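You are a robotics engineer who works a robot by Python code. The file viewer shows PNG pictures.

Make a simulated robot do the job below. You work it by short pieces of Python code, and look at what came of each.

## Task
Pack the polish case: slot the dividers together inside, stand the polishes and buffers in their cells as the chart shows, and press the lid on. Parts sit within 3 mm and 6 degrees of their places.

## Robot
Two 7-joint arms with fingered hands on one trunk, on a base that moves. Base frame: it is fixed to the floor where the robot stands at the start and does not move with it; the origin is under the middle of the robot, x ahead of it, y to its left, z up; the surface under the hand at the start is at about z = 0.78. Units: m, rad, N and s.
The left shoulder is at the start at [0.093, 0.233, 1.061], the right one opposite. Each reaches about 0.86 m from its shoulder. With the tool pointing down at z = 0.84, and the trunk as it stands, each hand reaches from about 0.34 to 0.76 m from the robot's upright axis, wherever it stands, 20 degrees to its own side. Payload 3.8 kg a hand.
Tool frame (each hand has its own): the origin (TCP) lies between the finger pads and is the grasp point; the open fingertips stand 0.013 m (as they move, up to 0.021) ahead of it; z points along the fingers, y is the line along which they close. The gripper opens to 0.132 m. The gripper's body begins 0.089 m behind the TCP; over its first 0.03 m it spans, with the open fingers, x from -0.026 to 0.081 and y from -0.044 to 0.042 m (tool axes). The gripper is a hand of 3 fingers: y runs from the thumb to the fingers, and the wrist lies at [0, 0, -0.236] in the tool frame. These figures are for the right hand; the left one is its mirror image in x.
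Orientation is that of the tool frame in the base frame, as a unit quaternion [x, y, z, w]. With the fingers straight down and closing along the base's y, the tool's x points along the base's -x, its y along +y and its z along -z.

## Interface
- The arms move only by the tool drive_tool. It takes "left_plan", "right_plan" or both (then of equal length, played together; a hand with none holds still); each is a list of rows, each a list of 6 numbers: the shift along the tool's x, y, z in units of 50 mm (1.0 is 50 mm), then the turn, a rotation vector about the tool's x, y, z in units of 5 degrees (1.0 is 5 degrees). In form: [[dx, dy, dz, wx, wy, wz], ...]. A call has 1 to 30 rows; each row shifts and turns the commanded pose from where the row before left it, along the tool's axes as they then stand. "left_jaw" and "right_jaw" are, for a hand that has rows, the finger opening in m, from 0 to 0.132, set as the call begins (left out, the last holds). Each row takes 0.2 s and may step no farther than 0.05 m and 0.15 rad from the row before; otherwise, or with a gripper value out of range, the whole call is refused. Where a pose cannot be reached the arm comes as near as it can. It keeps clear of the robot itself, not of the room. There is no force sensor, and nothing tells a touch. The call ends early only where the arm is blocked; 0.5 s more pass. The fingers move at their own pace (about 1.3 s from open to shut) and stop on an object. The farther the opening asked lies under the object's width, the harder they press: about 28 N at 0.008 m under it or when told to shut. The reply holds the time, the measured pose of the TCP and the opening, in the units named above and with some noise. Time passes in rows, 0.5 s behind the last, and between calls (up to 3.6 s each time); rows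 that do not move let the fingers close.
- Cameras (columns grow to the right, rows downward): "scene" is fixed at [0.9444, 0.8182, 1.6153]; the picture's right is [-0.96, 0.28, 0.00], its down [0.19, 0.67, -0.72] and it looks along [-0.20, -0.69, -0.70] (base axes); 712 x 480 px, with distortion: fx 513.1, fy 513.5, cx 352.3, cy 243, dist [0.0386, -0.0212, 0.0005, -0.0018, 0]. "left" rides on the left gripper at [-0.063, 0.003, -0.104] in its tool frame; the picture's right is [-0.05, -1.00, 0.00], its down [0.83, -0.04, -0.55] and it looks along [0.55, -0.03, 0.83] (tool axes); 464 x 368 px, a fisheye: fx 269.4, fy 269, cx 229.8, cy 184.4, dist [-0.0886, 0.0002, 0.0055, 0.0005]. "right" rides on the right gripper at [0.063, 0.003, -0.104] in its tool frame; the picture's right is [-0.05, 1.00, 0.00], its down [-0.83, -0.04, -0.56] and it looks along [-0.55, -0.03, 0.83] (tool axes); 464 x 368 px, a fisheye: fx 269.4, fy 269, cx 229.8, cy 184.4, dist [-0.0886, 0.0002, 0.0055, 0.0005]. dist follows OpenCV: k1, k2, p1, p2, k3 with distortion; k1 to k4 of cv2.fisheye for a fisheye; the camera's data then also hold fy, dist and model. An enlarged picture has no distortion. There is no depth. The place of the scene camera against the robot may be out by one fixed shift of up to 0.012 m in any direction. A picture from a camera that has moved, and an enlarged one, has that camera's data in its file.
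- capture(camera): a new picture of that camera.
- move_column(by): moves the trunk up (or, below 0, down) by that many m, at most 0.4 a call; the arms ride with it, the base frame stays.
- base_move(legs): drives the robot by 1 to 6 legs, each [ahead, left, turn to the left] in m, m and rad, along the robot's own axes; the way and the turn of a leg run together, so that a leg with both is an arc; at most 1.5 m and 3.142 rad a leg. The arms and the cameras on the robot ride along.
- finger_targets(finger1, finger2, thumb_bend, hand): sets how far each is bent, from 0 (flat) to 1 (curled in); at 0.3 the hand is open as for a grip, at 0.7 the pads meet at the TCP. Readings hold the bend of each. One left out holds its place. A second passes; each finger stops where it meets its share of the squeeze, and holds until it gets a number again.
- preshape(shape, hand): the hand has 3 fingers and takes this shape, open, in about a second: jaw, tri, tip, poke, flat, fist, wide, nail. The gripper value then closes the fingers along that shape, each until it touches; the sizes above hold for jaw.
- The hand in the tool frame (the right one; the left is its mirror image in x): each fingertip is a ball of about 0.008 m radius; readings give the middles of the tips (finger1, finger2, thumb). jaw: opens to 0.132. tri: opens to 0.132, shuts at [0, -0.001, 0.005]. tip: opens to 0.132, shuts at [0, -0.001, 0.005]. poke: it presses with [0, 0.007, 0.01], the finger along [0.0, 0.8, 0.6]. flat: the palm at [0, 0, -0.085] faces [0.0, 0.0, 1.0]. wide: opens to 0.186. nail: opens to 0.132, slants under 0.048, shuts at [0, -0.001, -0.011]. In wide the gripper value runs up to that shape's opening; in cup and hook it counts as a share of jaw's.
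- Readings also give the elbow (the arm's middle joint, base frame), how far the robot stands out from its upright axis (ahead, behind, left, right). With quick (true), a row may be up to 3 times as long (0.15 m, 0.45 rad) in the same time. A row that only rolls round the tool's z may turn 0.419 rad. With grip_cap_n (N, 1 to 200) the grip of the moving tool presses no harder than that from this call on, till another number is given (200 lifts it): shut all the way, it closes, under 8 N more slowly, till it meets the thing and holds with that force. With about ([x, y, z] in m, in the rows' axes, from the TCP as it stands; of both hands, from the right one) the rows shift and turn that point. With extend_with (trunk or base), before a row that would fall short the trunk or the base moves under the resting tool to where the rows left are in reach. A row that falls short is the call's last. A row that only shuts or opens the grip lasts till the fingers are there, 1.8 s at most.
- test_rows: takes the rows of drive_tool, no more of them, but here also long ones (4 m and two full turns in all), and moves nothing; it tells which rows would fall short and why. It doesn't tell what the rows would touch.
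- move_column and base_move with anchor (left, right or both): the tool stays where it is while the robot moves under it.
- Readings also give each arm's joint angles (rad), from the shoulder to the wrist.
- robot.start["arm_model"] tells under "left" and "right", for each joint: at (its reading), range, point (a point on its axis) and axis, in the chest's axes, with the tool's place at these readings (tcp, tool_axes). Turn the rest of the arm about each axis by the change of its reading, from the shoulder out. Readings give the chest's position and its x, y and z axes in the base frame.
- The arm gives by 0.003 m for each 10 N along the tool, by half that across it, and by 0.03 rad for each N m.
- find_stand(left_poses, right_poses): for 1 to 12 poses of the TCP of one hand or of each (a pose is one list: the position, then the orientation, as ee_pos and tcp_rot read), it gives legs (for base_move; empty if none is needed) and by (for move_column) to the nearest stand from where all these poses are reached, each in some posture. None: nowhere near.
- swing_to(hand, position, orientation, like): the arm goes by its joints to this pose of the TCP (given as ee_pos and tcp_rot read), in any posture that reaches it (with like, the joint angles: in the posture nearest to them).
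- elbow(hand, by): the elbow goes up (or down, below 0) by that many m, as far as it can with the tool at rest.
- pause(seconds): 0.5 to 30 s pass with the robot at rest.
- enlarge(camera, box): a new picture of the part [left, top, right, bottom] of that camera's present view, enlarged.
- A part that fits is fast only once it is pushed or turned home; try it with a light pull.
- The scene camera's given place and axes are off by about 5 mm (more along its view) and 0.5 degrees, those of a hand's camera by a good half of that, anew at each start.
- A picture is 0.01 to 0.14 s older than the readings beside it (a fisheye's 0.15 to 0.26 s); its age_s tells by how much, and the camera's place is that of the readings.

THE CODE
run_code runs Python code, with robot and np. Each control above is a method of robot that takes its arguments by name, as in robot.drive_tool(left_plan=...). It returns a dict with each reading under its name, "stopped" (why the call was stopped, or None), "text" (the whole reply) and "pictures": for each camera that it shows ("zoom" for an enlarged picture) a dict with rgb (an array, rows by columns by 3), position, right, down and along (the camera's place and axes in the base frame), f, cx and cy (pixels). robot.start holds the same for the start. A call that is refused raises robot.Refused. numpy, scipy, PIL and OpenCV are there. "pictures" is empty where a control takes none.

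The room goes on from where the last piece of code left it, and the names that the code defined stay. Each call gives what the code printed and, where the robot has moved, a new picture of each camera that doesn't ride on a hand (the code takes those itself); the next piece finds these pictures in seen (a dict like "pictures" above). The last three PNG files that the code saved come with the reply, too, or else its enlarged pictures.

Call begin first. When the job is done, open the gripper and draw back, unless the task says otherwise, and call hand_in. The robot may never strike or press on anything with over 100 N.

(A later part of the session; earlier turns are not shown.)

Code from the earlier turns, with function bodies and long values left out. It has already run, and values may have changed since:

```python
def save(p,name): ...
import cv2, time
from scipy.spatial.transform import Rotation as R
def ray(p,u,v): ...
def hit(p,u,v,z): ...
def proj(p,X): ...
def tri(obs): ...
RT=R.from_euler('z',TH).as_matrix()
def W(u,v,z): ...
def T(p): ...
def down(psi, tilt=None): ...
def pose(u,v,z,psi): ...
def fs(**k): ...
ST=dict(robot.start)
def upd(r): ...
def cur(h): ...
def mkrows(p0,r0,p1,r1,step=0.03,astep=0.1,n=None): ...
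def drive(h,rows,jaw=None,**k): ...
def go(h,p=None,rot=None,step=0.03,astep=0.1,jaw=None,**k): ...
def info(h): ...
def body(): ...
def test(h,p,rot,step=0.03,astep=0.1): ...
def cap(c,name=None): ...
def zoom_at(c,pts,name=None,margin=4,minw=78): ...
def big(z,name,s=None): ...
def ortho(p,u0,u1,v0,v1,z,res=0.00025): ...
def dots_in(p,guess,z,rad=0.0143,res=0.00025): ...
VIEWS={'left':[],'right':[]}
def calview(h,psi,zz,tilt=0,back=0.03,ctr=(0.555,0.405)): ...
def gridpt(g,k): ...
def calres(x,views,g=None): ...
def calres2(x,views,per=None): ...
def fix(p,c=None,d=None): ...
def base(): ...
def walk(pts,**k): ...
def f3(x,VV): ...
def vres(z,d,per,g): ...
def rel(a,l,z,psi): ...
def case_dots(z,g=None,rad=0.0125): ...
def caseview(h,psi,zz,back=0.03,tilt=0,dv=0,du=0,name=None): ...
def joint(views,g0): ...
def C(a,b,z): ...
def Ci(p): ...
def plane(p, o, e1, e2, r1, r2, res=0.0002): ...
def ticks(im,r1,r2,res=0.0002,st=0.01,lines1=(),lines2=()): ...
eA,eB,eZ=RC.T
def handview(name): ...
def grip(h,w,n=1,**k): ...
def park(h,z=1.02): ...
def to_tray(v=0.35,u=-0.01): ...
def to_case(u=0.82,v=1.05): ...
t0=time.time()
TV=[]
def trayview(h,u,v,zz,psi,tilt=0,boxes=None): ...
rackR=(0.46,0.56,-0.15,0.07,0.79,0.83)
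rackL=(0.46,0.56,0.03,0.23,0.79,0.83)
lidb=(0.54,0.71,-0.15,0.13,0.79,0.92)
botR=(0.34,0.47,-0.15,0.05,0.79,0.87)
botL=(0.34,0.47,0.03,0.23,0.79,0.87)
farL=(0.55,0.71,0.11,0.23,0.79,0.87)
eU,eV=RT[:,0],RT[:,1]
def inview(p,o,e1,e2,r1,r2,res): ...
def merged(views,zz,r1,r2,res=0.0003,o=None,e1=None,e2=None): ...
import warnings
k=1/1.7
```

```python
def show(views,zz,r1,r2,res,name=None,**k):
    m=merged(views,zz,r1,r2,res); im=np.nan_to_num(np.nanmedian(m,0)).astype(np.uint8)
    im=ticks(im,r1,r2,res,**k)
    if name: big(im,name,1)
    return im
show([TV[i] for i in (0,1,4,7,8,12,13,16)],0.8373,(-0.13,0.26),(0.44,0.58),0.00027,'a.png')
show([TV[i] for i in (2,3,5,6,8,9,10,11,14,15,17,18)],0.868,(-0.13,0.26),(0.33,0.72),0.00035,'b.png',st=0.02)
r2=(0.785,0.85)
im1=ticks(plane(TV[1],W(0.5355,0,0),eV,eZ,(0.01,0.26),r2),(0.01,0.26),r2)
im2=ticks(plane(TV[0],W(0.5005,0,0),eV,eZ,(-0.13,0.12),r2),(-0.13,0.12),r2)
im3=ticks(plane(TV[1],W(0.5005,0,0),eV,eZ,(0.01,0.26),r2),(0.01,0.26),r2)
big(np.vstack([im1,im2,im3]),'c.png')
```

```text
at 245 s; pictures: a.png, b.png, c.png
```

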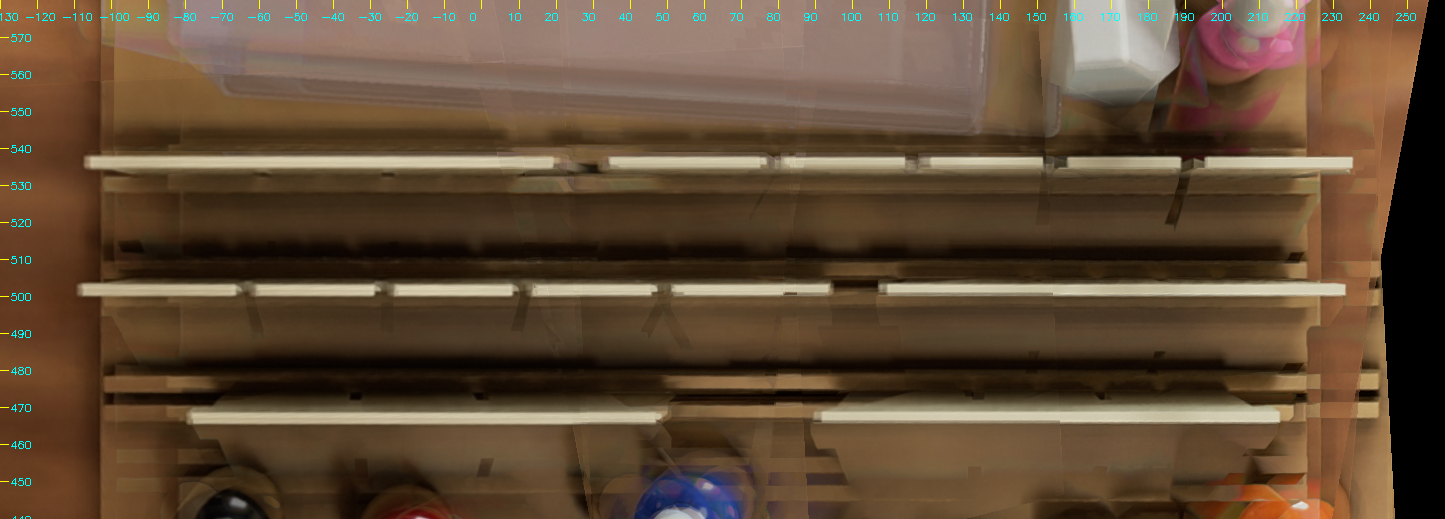

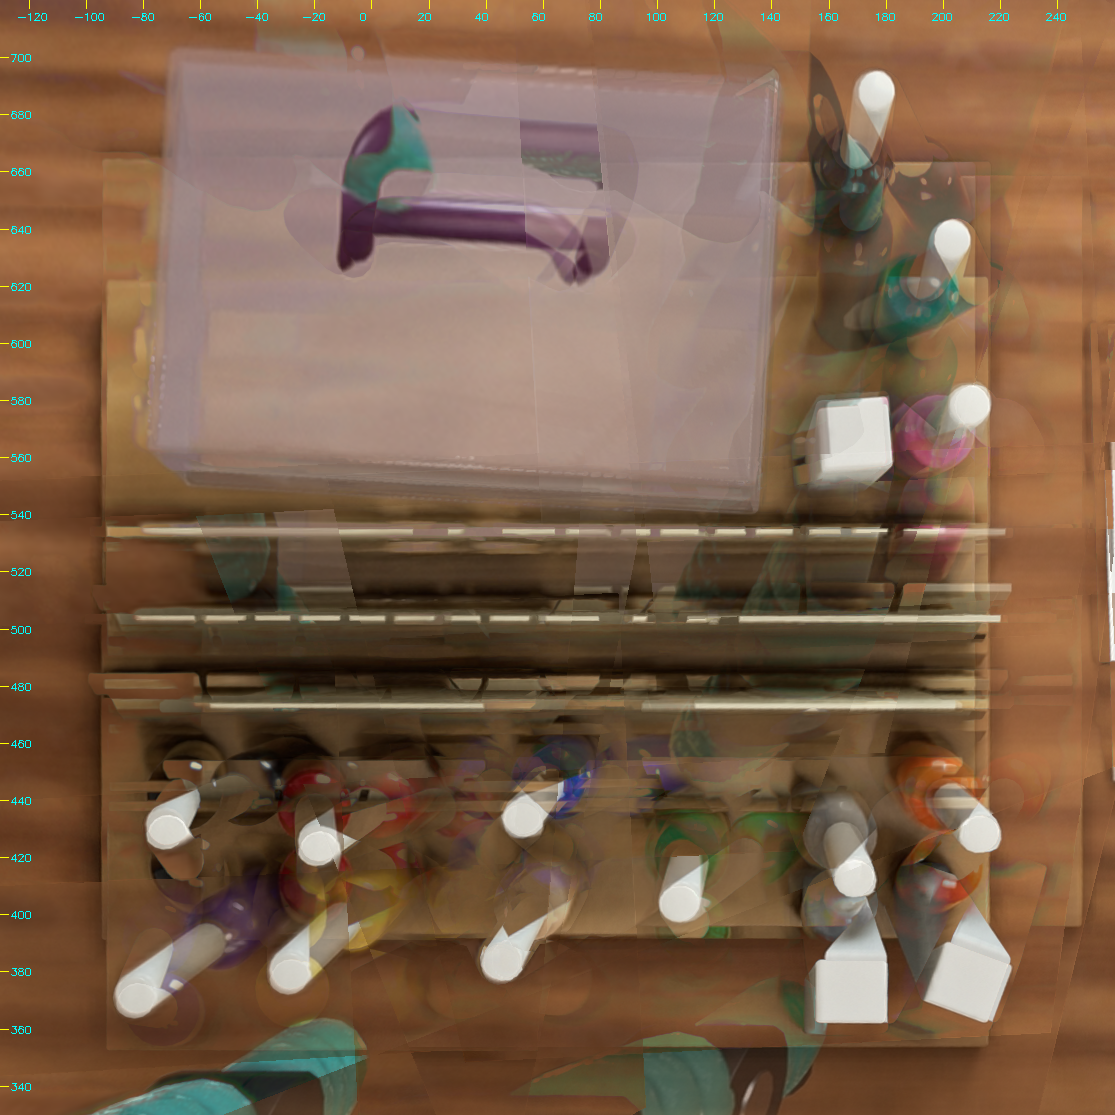

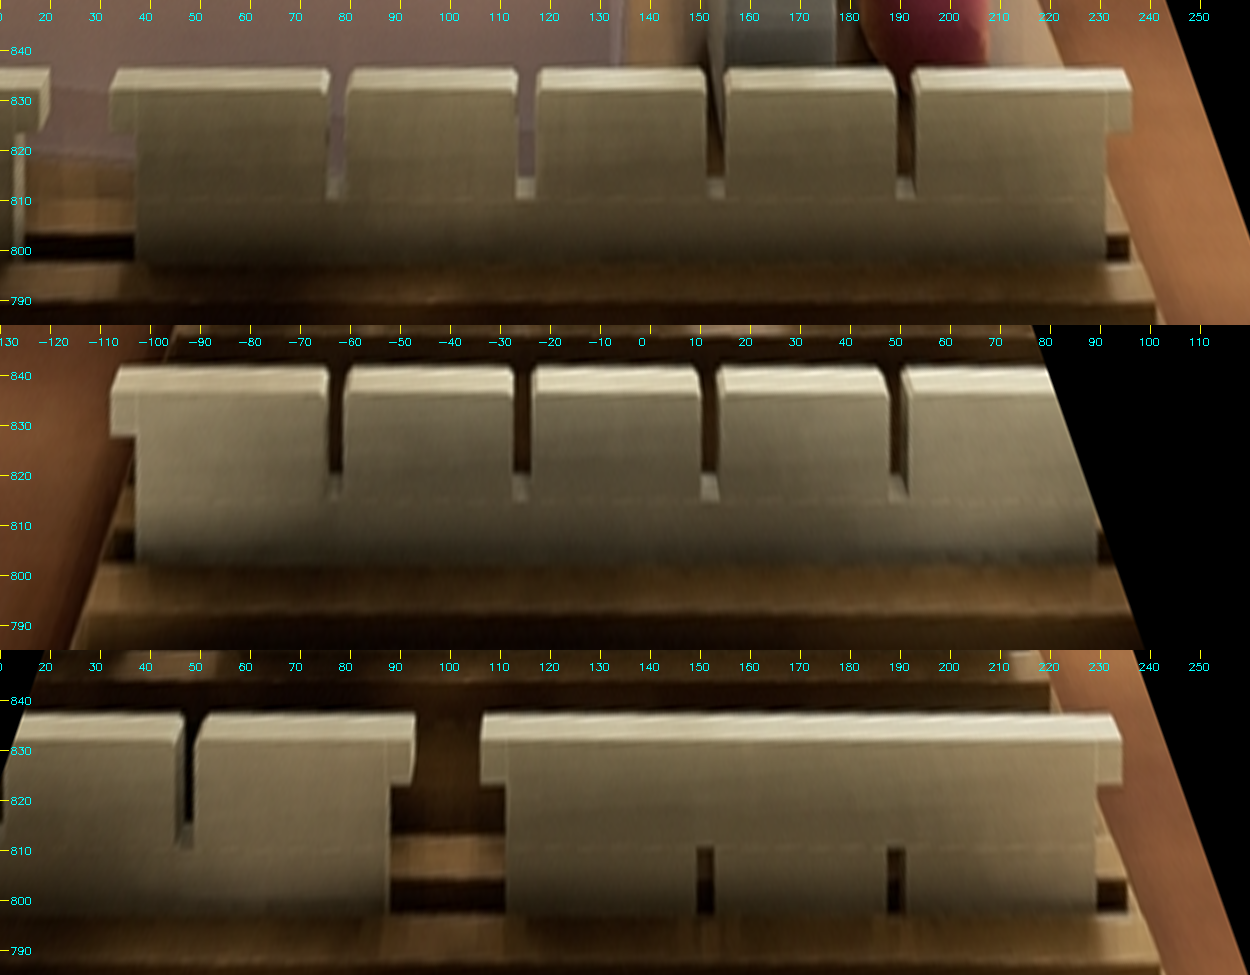

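```python
trayview('right',0.60,0.06,1.0,-90,0,[(0.54,0.71,-0.09,0.15,0.86,0.92),(0.60,0.65,-0.03,0.09,0.87,0.92)])
trayview('right',0.54,0.03,0.98,0,-10,[(0.54,0.71,-0.09,0.15,0.86,0.92),(0.60,0.65,-0.03,0.09,0.87,0.92)])
print(len(TV))
ims=[]
for zz in (0.873,0.903):
    ims.append(np.hstack([ticks(plane(TV[i],W(0,0,zz),eV,eU,(-0.09,0.15),(0.54,0.72),0.0004),(-0.09,0.15),(0.54,0.72),0.0004,st=0.02) for i in (19,21)]))
big(np.vstack(ims),'a.png')
big(ticks(plane(TV[22],W(0.625,0,0),eV,eZ,(-0.03,0.10),(0.86,0.93)),(-0.03,0.10),(0.86,0.93)),'b.png')
```

```text
19 elbow [ 0.321  -0.0535  1.1849]
21 elbow [ 0.2478 -0.1343  1.1729]
23
at 251 s; pictures: scene, a.png, b.png
```

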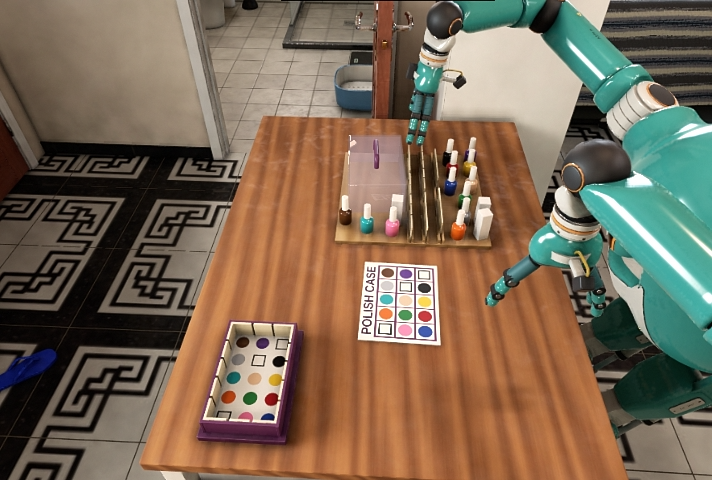

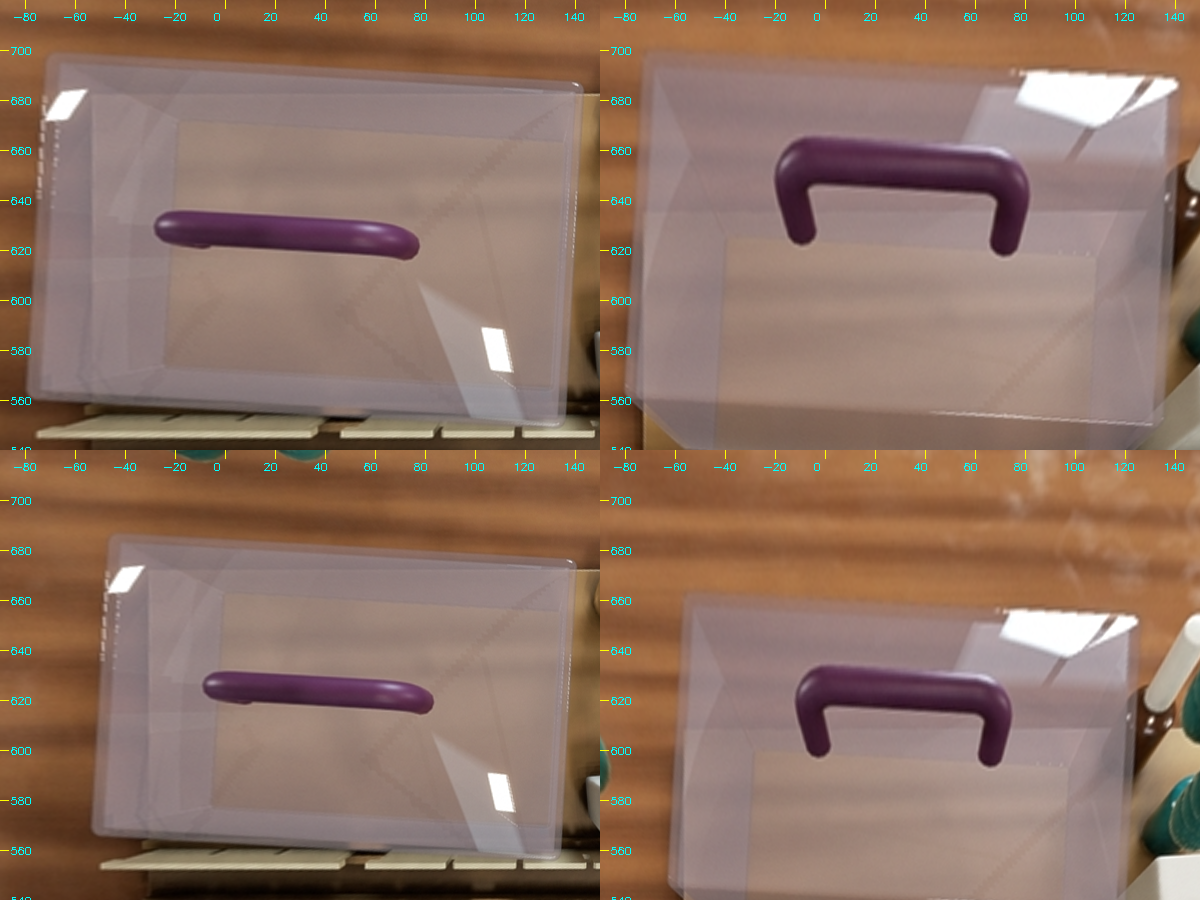

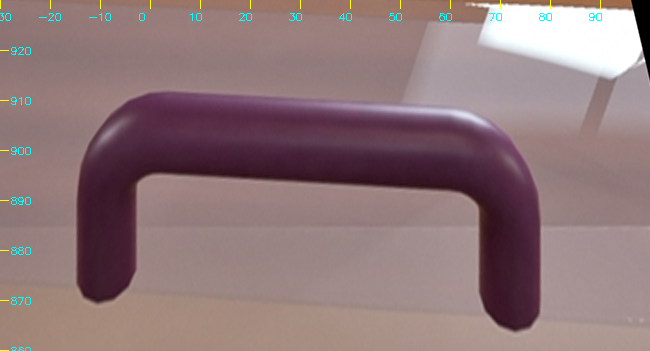

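```python
def goto(h,p,rot,n=1,**k):
    go(h,p,rot,**k)
    for i in range(n): 
        p0,r0=cur(h)
        if np.linalg.norm(p0-p)>0.0007 or (r0.inv()*rot).magnitude()>0.003: go(h,p,rot)
def shift(h,d,step=0.01,rv=None,**k):
    p0,r0=cur(h); r1=r0 if rv is None else R.from_rotvec(rv)*r0
    return drive(h,mkrows(p0,r0,p0+np.array(d,float),r1,step,0.05),**k)
go('left',*rel(0.25,0.48,1.02,90))
goto('right',W(0.624,0.0315,0.95),down(-87.05),jaw=0.035)
goto('right',W(0.624,0.0315,0.906),down(-87.05),step=0.01); info('right')
cap('right','a.png')
```

```text
right T [0.624  0.0314 0.9066] yaw -87.17 z [ 0.  0. -1.] gap 0.035 q [2.258, 1.171, -1.731, 1.129, 1.934, -1.517, 0.349]
at 259 s; pictures: scene, a.png
```

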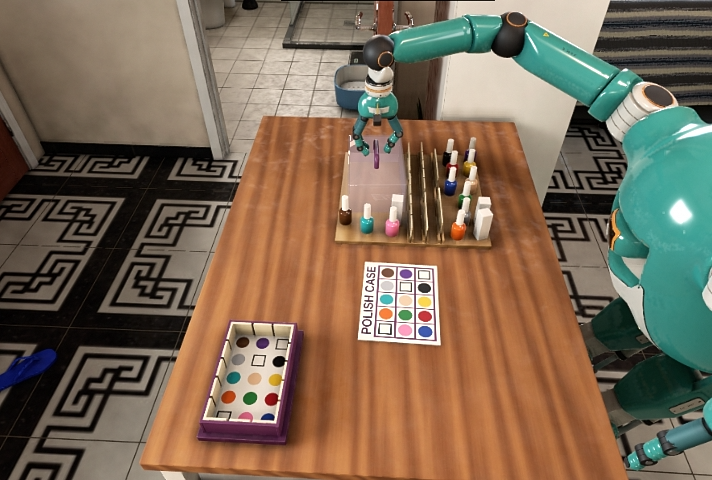

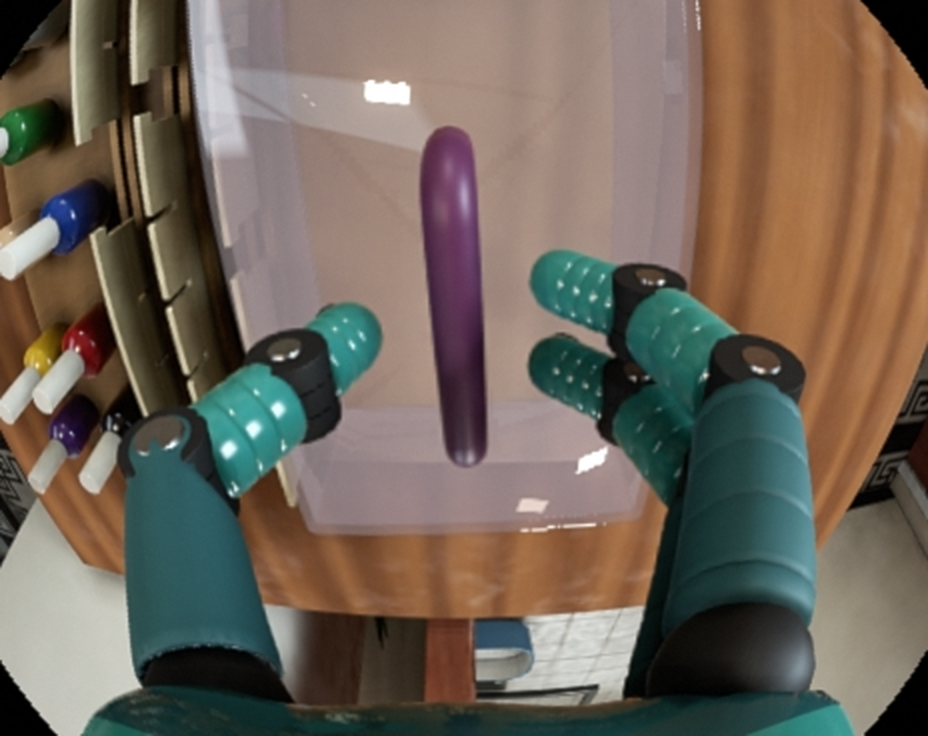

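```python
grip('right',0.0,2); info('right'); print(ST['right_fingertips'])
shift('right',[0,0,0.03],step=0.005); info('right'); print(ST['right_fingertips'])
cap('right','a.png')
save(robot.enlarge(camera='scene',box=[325,100,505,255])['pictures']['zoom'],'b.png')
```

```text
right T [0.6236 0.032  0.9052] yaw -87.17 z [ 0.  0. -1.] gap 0.0087 q [2.26, 1.175, -1.73, 1.136, 1.932, -1.517, 0.353]
[[0.0123, 0.0115, 0.0046], [-0.0122, 0.0117, 0.0043], [0.0013, -0.0107, 0.0028]]
right T [0.6245 0.031  0.9372] yaw -87.17 z [ 0.  0. -1.] gap 0.0087 q [2.299, 1.166, -1.707, 1.093, 1.932, -1.587, 0.337]
[[0.0123, 0.0115, 0.0046], [-0.0122, 0.0117, 0.0043], [0.0013, -0.0107, 0.0028]]
at 264 s; pictures: scene, a.png, b.png
```

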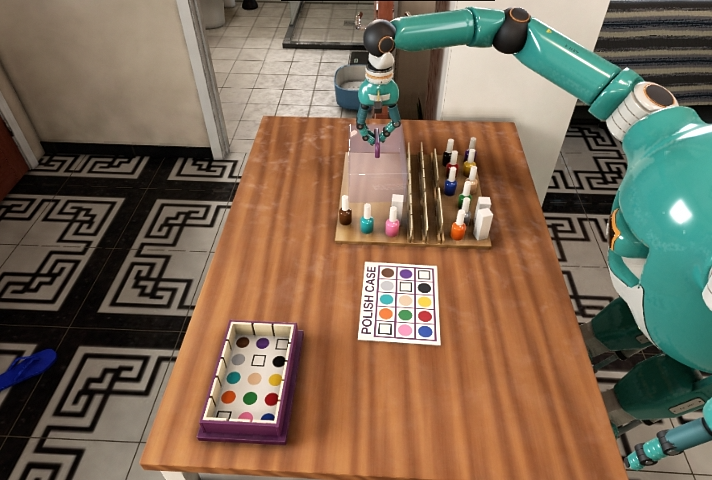

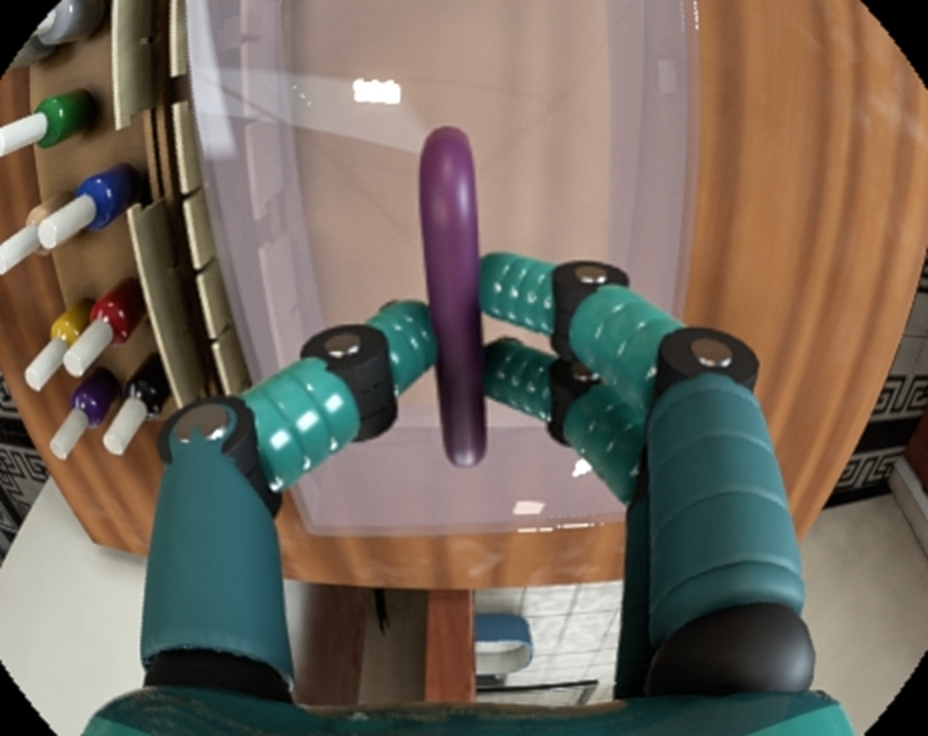

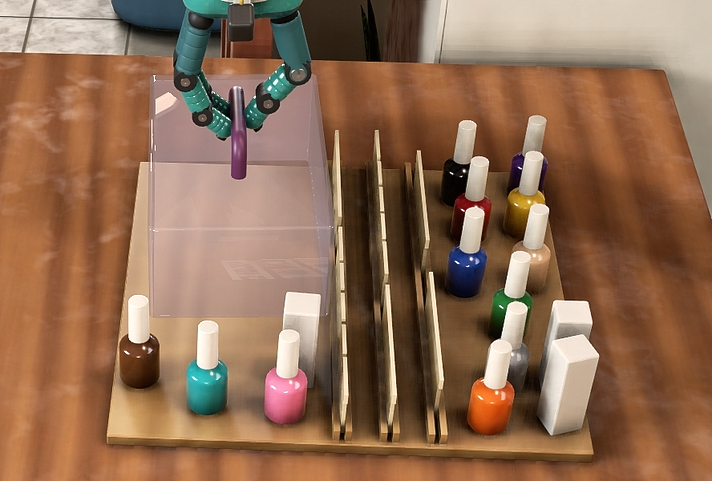

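```python
vs=[fix(z) for z in VIEWS['right'][::2]+VIEWS['left'][::2]]
for zz in np.arange(0.776,0.786,0.001):
    m=merged(vs,zz,(0.53,0.56),(0.50,0.62),0.0005).mean(-1)
    m=m[~np.isnan(m).any((1,2))]; m=np.array([a-cv2.GaussianBlur(a,(0,0),8) for a in m]); m/=m.std((1,2),keepdims=True)
    print(round(zz,3),len(m),np.median(m,0).std().round(4))
shift('right',[0,0,0.08],step=0.015)
print(test('right',W(0.40,0.44,1.017),down(-90)))
go('right',W(0.55,0.30,1.017),down(-90),step=0.02)
go('right',W(0.39,0.44,1.017),down(-90),step=0.02)
goto('right',W(0.39,0.44,0.905),down(-90),step=0.015); info('right')
cap('right','a.png')
```

```text
0.776 1 1.0
0.777 1 1.0
0.778 1 1.0
0.779 1 1.0
0.78 1 1.0
0.781 1 1.0
0.782 1 1.0
0.783 1 1.0
0.784 1 1.0
0.785 1 1.0
0.786 1 1.0
every row is in reach
right fingertips at the last pose, as now bent (base frame): [[0.537, 0.289, 1.013], [0.529, 0.267, 1.014], [0.513, 0.285, 1.015]]
right T [0.3909 0.4392 0.904 ] yaw -90.29 z [ 0.0005 -0.0028 -1.    ] gap 0.0092 q [2.546, 0.539, -1.651, 1.695, 2.044, -1.292, 1.585]
at 274 s; pictures: scene, a.png
```

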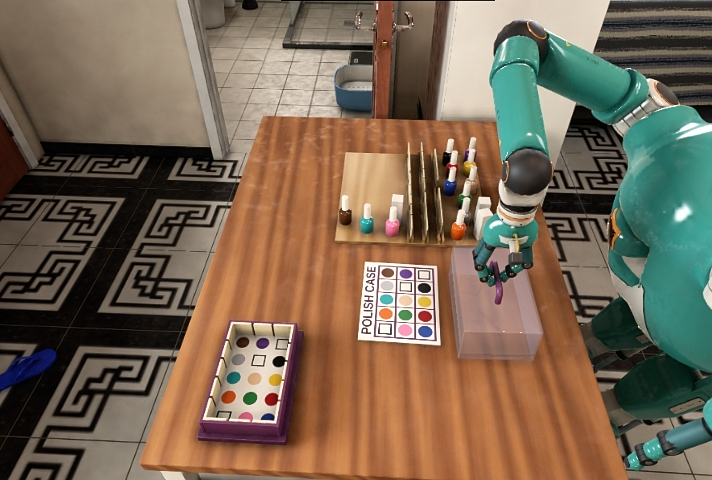

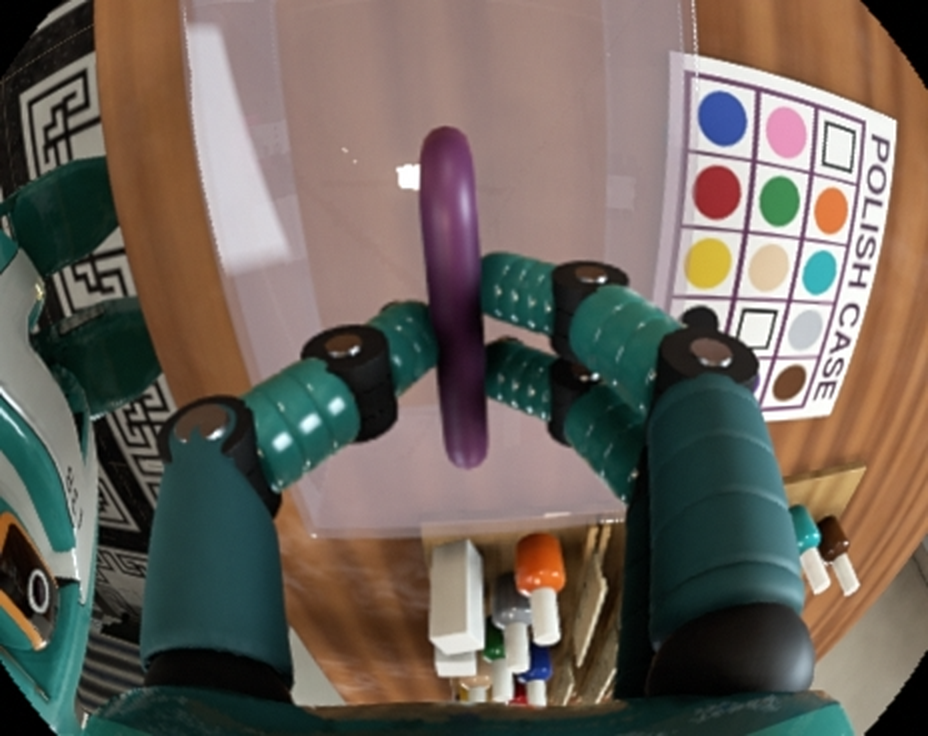

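```python
def handle_sig():
    z=robot.enlarge(camera='right',box=[186,45,266,125])['pictures']['zoom']; a=z['rgb'].astype(float)
    m=(a[...,1]<0.68*a[...,0])&(a[...,2]>a[...,1]*1.2); ys,xs=np.nonzero(m); return round(np.percentile(ys,1),1),round(xs.mean(),1)
print(handle_sig())
for i in range(5):
    shift('right',[0,0,-0.0015]); print(T(cur('right')[0]),ST['right_fingertips'],handle_sig())
cap('right','a.png')
```

```text
(np.float64(142.0), np.float64(221.9))
[0.3903 0.4402 0.9033] [[0.0123, 0.0115, 0.0046], [-0.0121, 0.0111, 0.0045], [0.0013, -0.0107, 0.0028]] (np.float64(141.0), np.float64(222.0))
[0.3907 0.4393 0.9019] [[0.0123, 0.0115, 0.0046], [-0.0121, 0.0111, 0.0045], [0.0013, -0.0107, 0.0028]] (np.float64(142.0), np.float64(221.6))
[0.3914 0.4393 0.8991] [[0.0123, 0.0115, 0.0046], [-0.0121, 0.0111, 0.0045], [0.0013, -0.0107, 0.0028]] (np.float64(141.0), np.float64(222.0))
[0.3912 0.4399 0.8983] [[0.0123, 0.0115, 0.0046], [-0.0121, 0.0111, 0.0045], [0.0013, -0.0107, 0.0028]] (np.float64(142.0), np.float64(221.9))
[0.3929 0.4393 0.8983] [[0.0123, 0.0115, 0.0046], [-0.0121, 0.0111, 0.0045], [0.0013, -0.0107, 0.0028]] (np.float64(141.0), np.float64(221.9))
at 276 s; pictures: scene, a.png
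```

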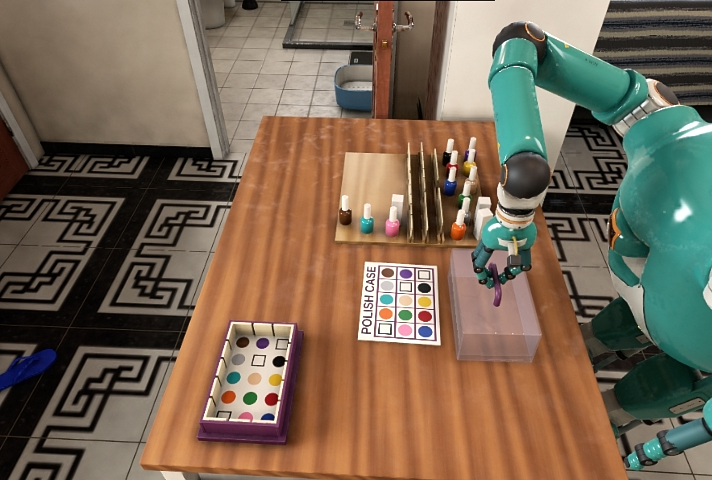

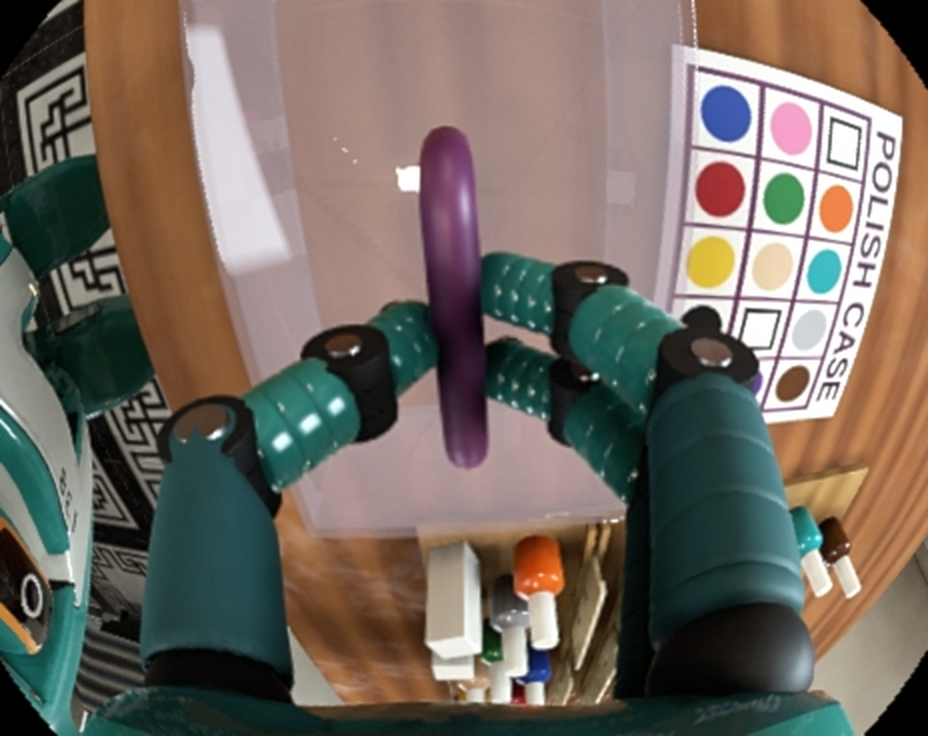

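```python
shift('right',[0,0,-0.001]); print(T(cur('right')[0]))
grip('right',0.035); shift('right',[0,0,0.06],step=0.015)
go('right',W(0.45,0.25,0.97),down(-90))
goto('right',W(0.5025,-0.0072,0.93),down(-90),jaw=0.010)
goto('right',W(0.5025,-0.0072,0.865),down(-90),step=0.015); info('right'); upd(robot.pause(seconds=0.5))
z=fix(zoom_at('right',[W(a,b,0.837) for a in(0.46,0.545) for b in(-0.11,0.1)],'a.png'))
r1=(-0.12,0.11); r2=(0.46,0.545); p=T(cur('right')[0])
big(ticks(plane(z,W(0,0,0.837),eV,eU,r1,r2),r1,r2,lines1=(p[1],),lines2=(p[0],)),'b.png')
```

```text
[0.3914 0.439  0.8967]
right T [ 0.5024 -0.0068  0.8652] yaw -89.97 z [ 0.0044 -0.0007 -1.    ] gap 0.01 q [2.244, 1.583, -1.77, 1.765, 1.833, -1.388, 0.6]
at 287 s; pictures: scene, a.png, b.png
```

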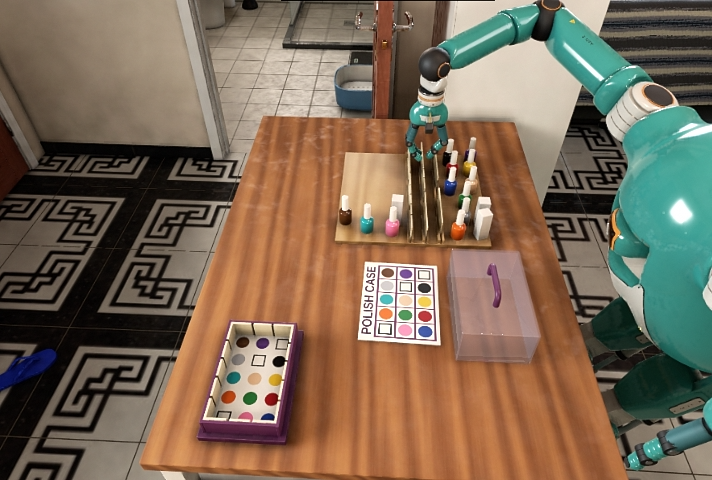

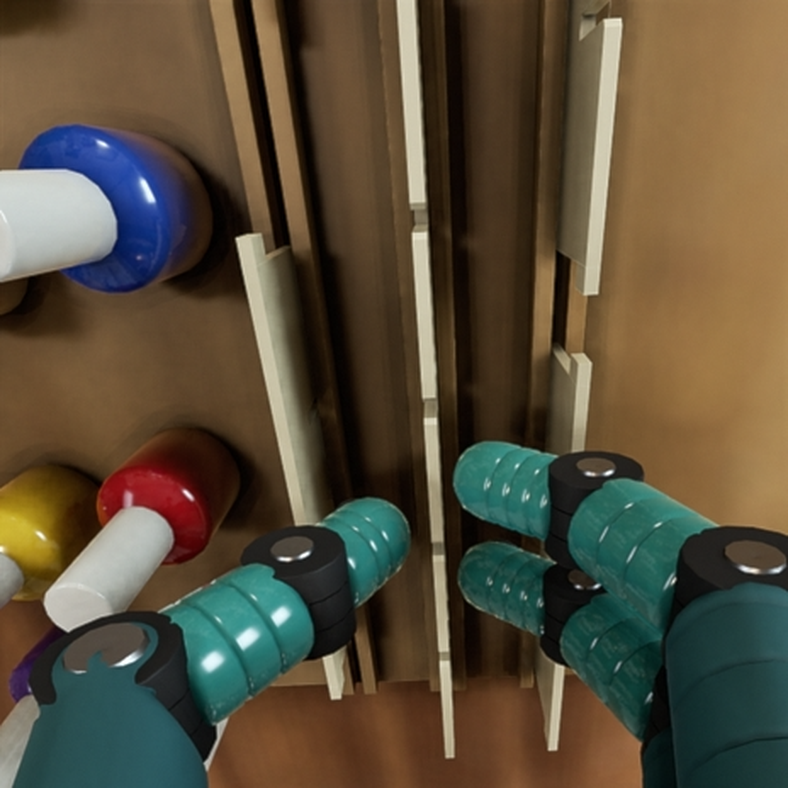

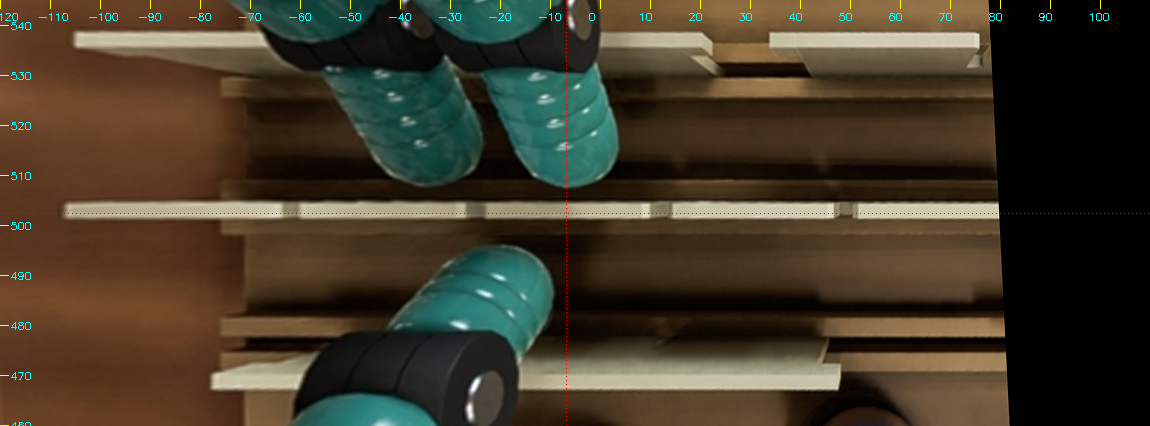

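```python
def line_u(p,zz,v,u0):
    im=plane(p,W(0,0,zz),eV,eU,(v-0.008,v+0.008),(u0-0.012,u0+0.012),0.0001).astype(float).mean(2).mean(1)
    if not inview(p,W(0,0,zz),eV,eU,(v-0.008,v+0.008),(u0-0.012,u0+0.012),0.001).all(): return None
    k=np.convolve(im,np.ones(30)/30,'same'); i=np.argmax(k); return u0+0.012-i*0.0001
for v in (-0.007,0.17):
    A=[];b=[]
    for i,p in enumerate(TV+[z]):
        u=line_u(p,0.835,v,0.502)
        if u is None: continue
        c=T(p['position']); sl=(u-c[0])/(0.835-c[2]); print(v,i,round(u,4),round(sl,3)); 
def capcenter(p,u,v,zz,rad=0.0065):
    res=0.0001; r1=(v-0.012,v+0.012); r2=(u-0.012,u+0.012)
    if not inview(p,W(0,0,zz),eV,eU,r1,r2,0.001).all(): return None
    return plane(p,W(0,0,zz),eV,eU,r1,r2,res)
ims=[]
for i,p in enumerate(TV):
    im=capcenter(p,0.4345,0.0535,0.868)
    if im is not None:
        c=T(p['position']); im=im.copy(); cv2.circle(im,(120,120),65,(255,0,0),1); cv2.putText(im,'%d %.2f %.2f'%(i,(0.4345-c[0])/(c[2]-0.868),(0.0535-c[1])/(c[2]-0.868)),(3,15),0,0.5,(0,255,0),1); ims.append(im[:240,:240])
while len(ims)%5: ims.append(ims[0]*0)
big(np.vstack([np.hstack(ims[i:i+5]) for i in range(0,len(ims),5)]),'a.png')
```

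```text
-0.007 0 0.503 -0.627
-0.007 2 0.5017 -0.54
-0.007 5 0.5017 0.044
-0.007 7 0.5016 0.052
-0.007 8 0.5016 0.052
-0.007 9 0.5016 0.052
-0.007 10 0.5003 -0.536
-0.007 11 0.5003 -0.536
-0.007 12 0.5028 0.044
-0.007 15 0.5028 0.044
-0.007 19 0.5023 0.373
-0.007 21 0.5008 -0.186
-0.007 23 0.5029 0.026
0.17 1 0.5002 -0.621
0.17 2 0.5017 -0.54
0.17 4 0.5017 0.044
0.17 5 0.5017 0.044
0.17 9 0.5015 0.053
0.17 11 0.4943 -0.514
0.17 15 0.5026 0.045
0.17 16 0.5018 0.055
0.17 21 0.5012 -0.188
at 287 s; pictures: a.png
```

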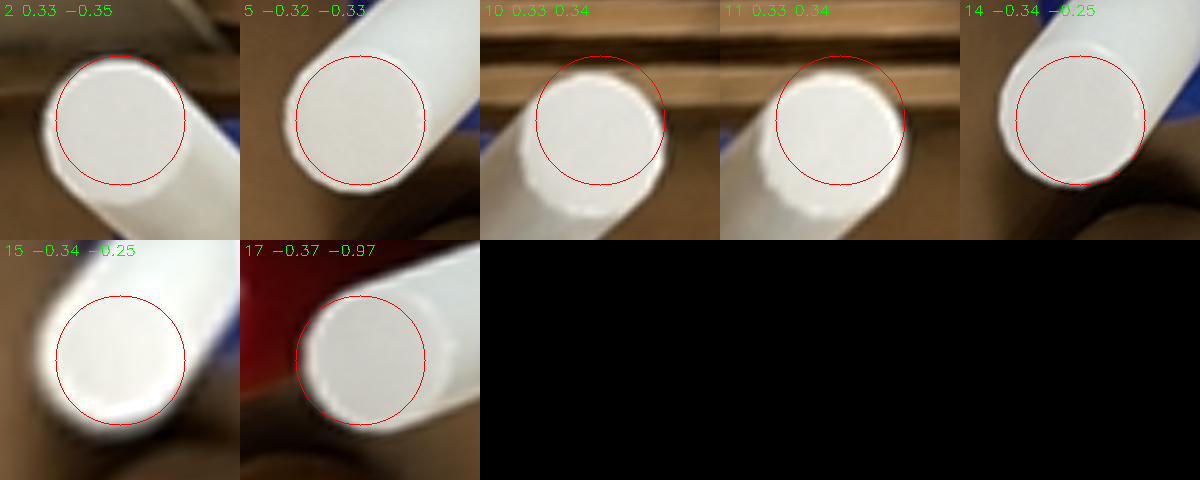

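```python
ZD=0.8335
p=T(cur('right')[0])
shift('right',W(0.5033-p[0],-0.0062-p[1],0.845-p[2]),step=0.007)
p=T(cur('right')[0]); print(p)
shift('right',[0,0,0.8335-p[2]],step=0.004); info('right'); cap('right','a.png')
grip('right',0.0,2); info('right'); print(ST['right_fingertips'])
shift('right',[0,0,0.016],step=0.004); shift('right',[0,0,0.05],step=0.01); info('right'); print(ST['right_fingertips'])
cap('right','b.png')
```

```text
[ 0.5021 -0.0062  0.8449]
right T [ 0.503  -0.0068  0.8348] yaw -89.97 z [-0.0056 -0.001  -1.    ] gap 0.01 q [2.192, 1.557, -1.806, 1.765, 1.812, -1.309, 0.607]
right T [ 0.5034 -0.007   0.8351] yaw -89.97 z [-0.0039 -0.0021 -1.    ] gap 0.0014 q [2.192, 1.557, -1.805, 1.765, 1.81, -1.309, 0.607]
[[0.0119, 0.0054, 0.0048], [-0.0117, 0.0055, 0.004], [0.0001, -0.0084, 0.0031]]
right T [ 0.5035 -0.008   0.9004] yaw -89.97 z [-0.0056 -0.001  -1.    ] gap 0.0013 q [2.279, 1.583, -1.724, 1.731, 1.864, -1.478, 0.586]
[[0.0119, 0.0054, 0.0048], [-0.0117, 0.0055, 0.004], [0.0001, -0.0084, 0.0031]]
at 292 s; pictures: scene, a.png, b.png
```

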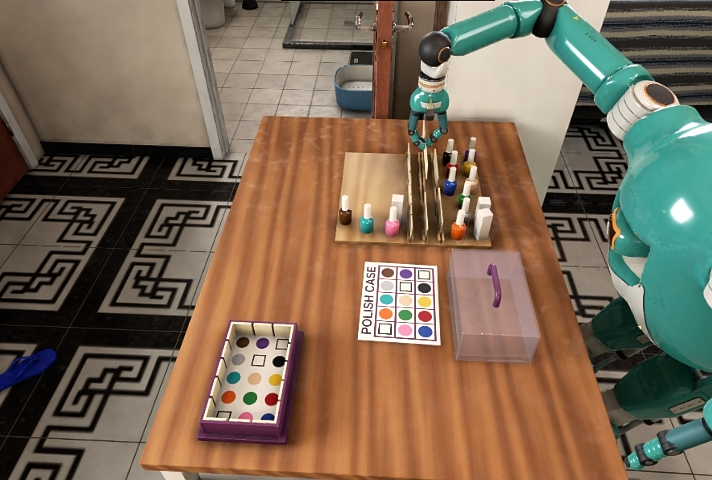

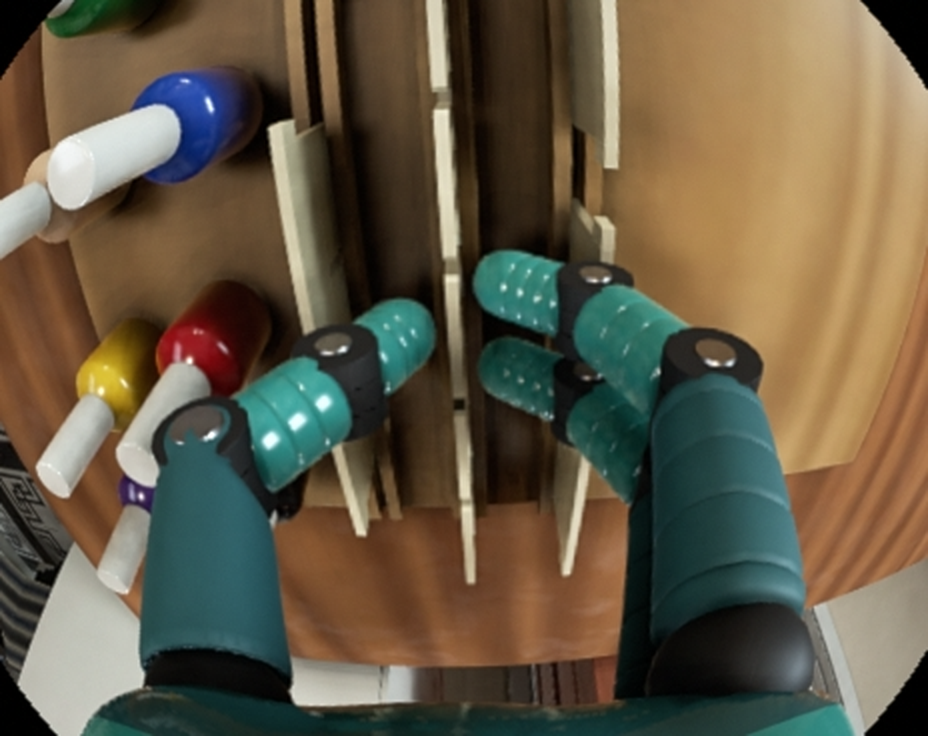

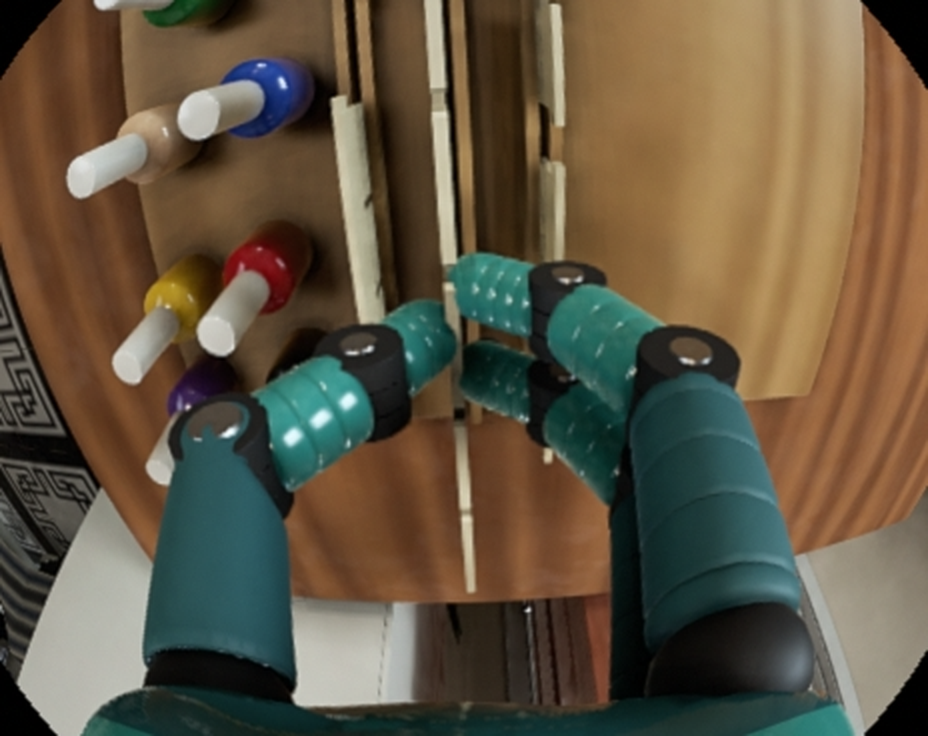

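```python
shift('right',[0,0,0.09],step=0.015)
go('right',W(0.42,0.18,1.0),down(0),step=0.02,astep=0.08)
rot=down(90)*R.from_euler('y',45,degrees=True)
print(test('left',W(0.40,0.36,0.99),rot))
go('left',W(0.36,0.55,1.02),rot); go('left',W(0.40,0.36,0.99),rot); upd(robot.pause(seconds=1)); info('left'); info('right')
def faceview(name,L=0.115,y0=-0.0015):
    p,r=cur('right'); m=r.as_matrix()
    z=fix(zoom_at('left',[p+r.apply([a,0,b]) for a in(-L,L) for b in(-.02,.06)]))
    r1=(-L,L); r2=(-0.06,0.02)
    im=ticks(plane(z,p+m[:,1]*y0,m[:,0],-m[:,2],r1,r2),r1,r2,lines1=(0,),lines2=(0,))
    if name: big(im,name,1)
    return z
z=faceview('a.png')
big(robot.enlarge(camera='right',box=[150,100,310,310])['pictures']['zoom'],'b.png')
```

```text
every row is in reach
left fingertips at the last pose, as now bent (base frame): [[0.43, 0.235, 0.978], [0.424, 0.219, 0.995], [0.568, 0.178, 0.987]]
left T [0.4021 0.3617 0.989 ] yaw 90.48 z [ 0.0066 -0.7084 -0.7058] gap 0.1318 q [2.147, 1.363, -1.299, 2.18, -1.005, 0.822, 1.211]
right T [0.4212 0.1799 0.9986] yaw -0.42 z [ 0.0039  0.0007 -1.    ] gap 0.0016 q [2.471, 1.333, -1.487, 2.002, 2.058, -1.623, -0.361]
at 304 s; pictures: scene, a.png, b.png
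```

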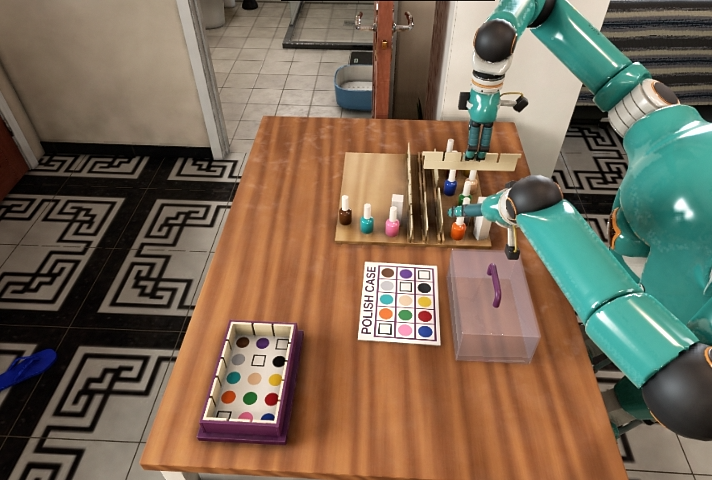

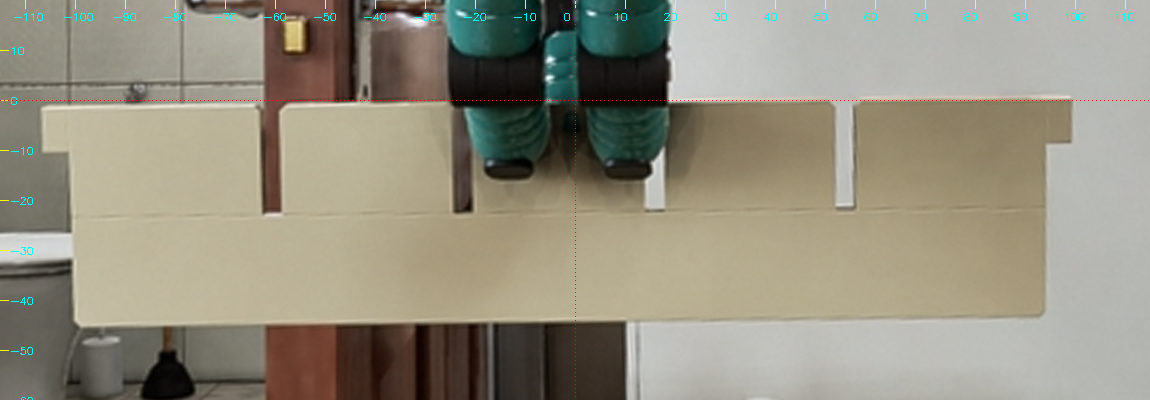

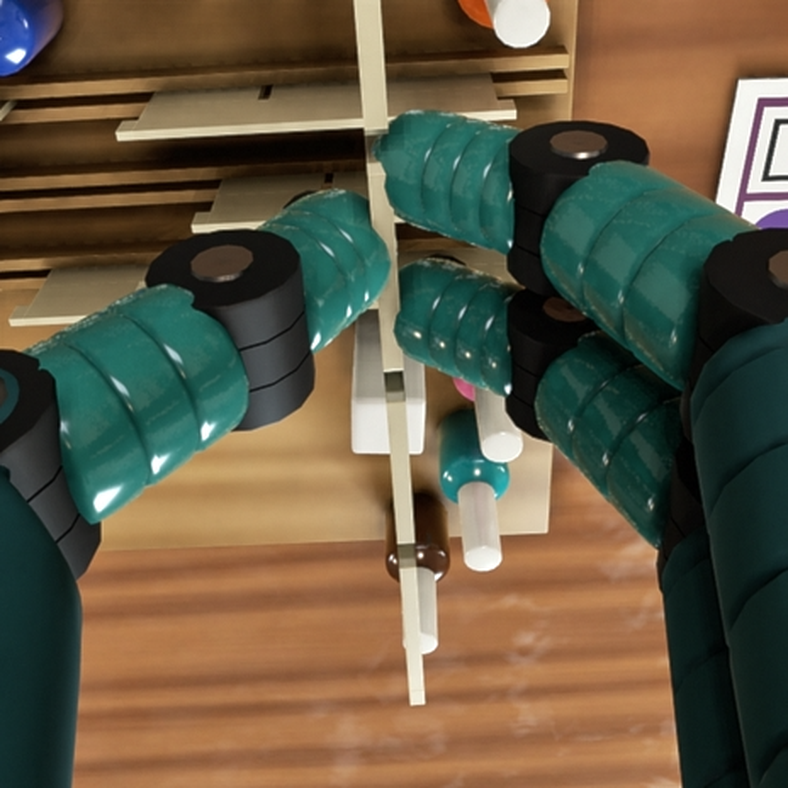

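```python
go('left',W(0.36,0.55,1.02),rot); park('left')
to_case(); info('right'); print(ST['right_fingertips'])
OBS=down(0)*R.from_euler('y',45,degrees=True)
go('right',W(0.80,0.64,0.98),down(-180),step=0.02,astep=0.08)
go('left',W(1.02,0.64,0.97),down(0)*R.from_euler('y',20,degrees=True))
go('left',W(0.97,0.64,0.93),OBS); upd(robot.pause(seconds=1)); info('left'); info('right')
def edgeview(name,L=0.097):
    p,r=cur('right'); m=r.as_matrix()
    z=fix(zoom_at('left',[p+r.apply([L,a,b]) for a in(-.02,.02) for b in(-.01,.055)],minw=60))
    r1=(-.02,.02); r2=(-0.055,0.01)
    im=ticks(plane(z,p+m[:,0]*L,m[:,1],-m[:,2],r1,r2,0.0001),r1,r2,0.0001,st=0.005,lines1=(0,),lines2=(0,))
    print('cam in tool',r.inv().apply(z['position']-p))
    if name: big(im,name,1)
    return z
z=edgeview('a.png',0.094); cap('left','b.png')
```

```text
base [  0.814   1.112 -88.961] t 322.0
base [  0.817   1.05  -89.935] t 323.6
right T [0.6461 0.6198 0.9968] yaw -90.04 z [ 0.0016 -0.0012 -1.    ] gap 0.0016 q [2.47, 1.333, -1.485, 2.0, 2.059, -1.625, -0.37]
[[0.0119, 0.0054, 0.0048], [-0.0117, 0.0055, 0.004], [0.0001, -0.0084, 0.0031]]
left T [0.9689 0.6391 0.9309] yaw 0.18 z [-0.7084 -0.0028 -0.7058] gap 0.1318 q [1.73, 1.745, -1.145, 2.197, -0.773, 0.902, 0.648]
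right T [0.8003 0.6385 0.9819] yaw 179.8 z [-0.002  -0.0003 -1.    ] gap 0.0016 q [2.674, 0.888, -1.682, 1.869, 2.171, -1.389, 1.421]
cam in tool [ 0.2819 -0.0046  0.0233]
at 332 s; pictures: scene, a.png, b.png
```

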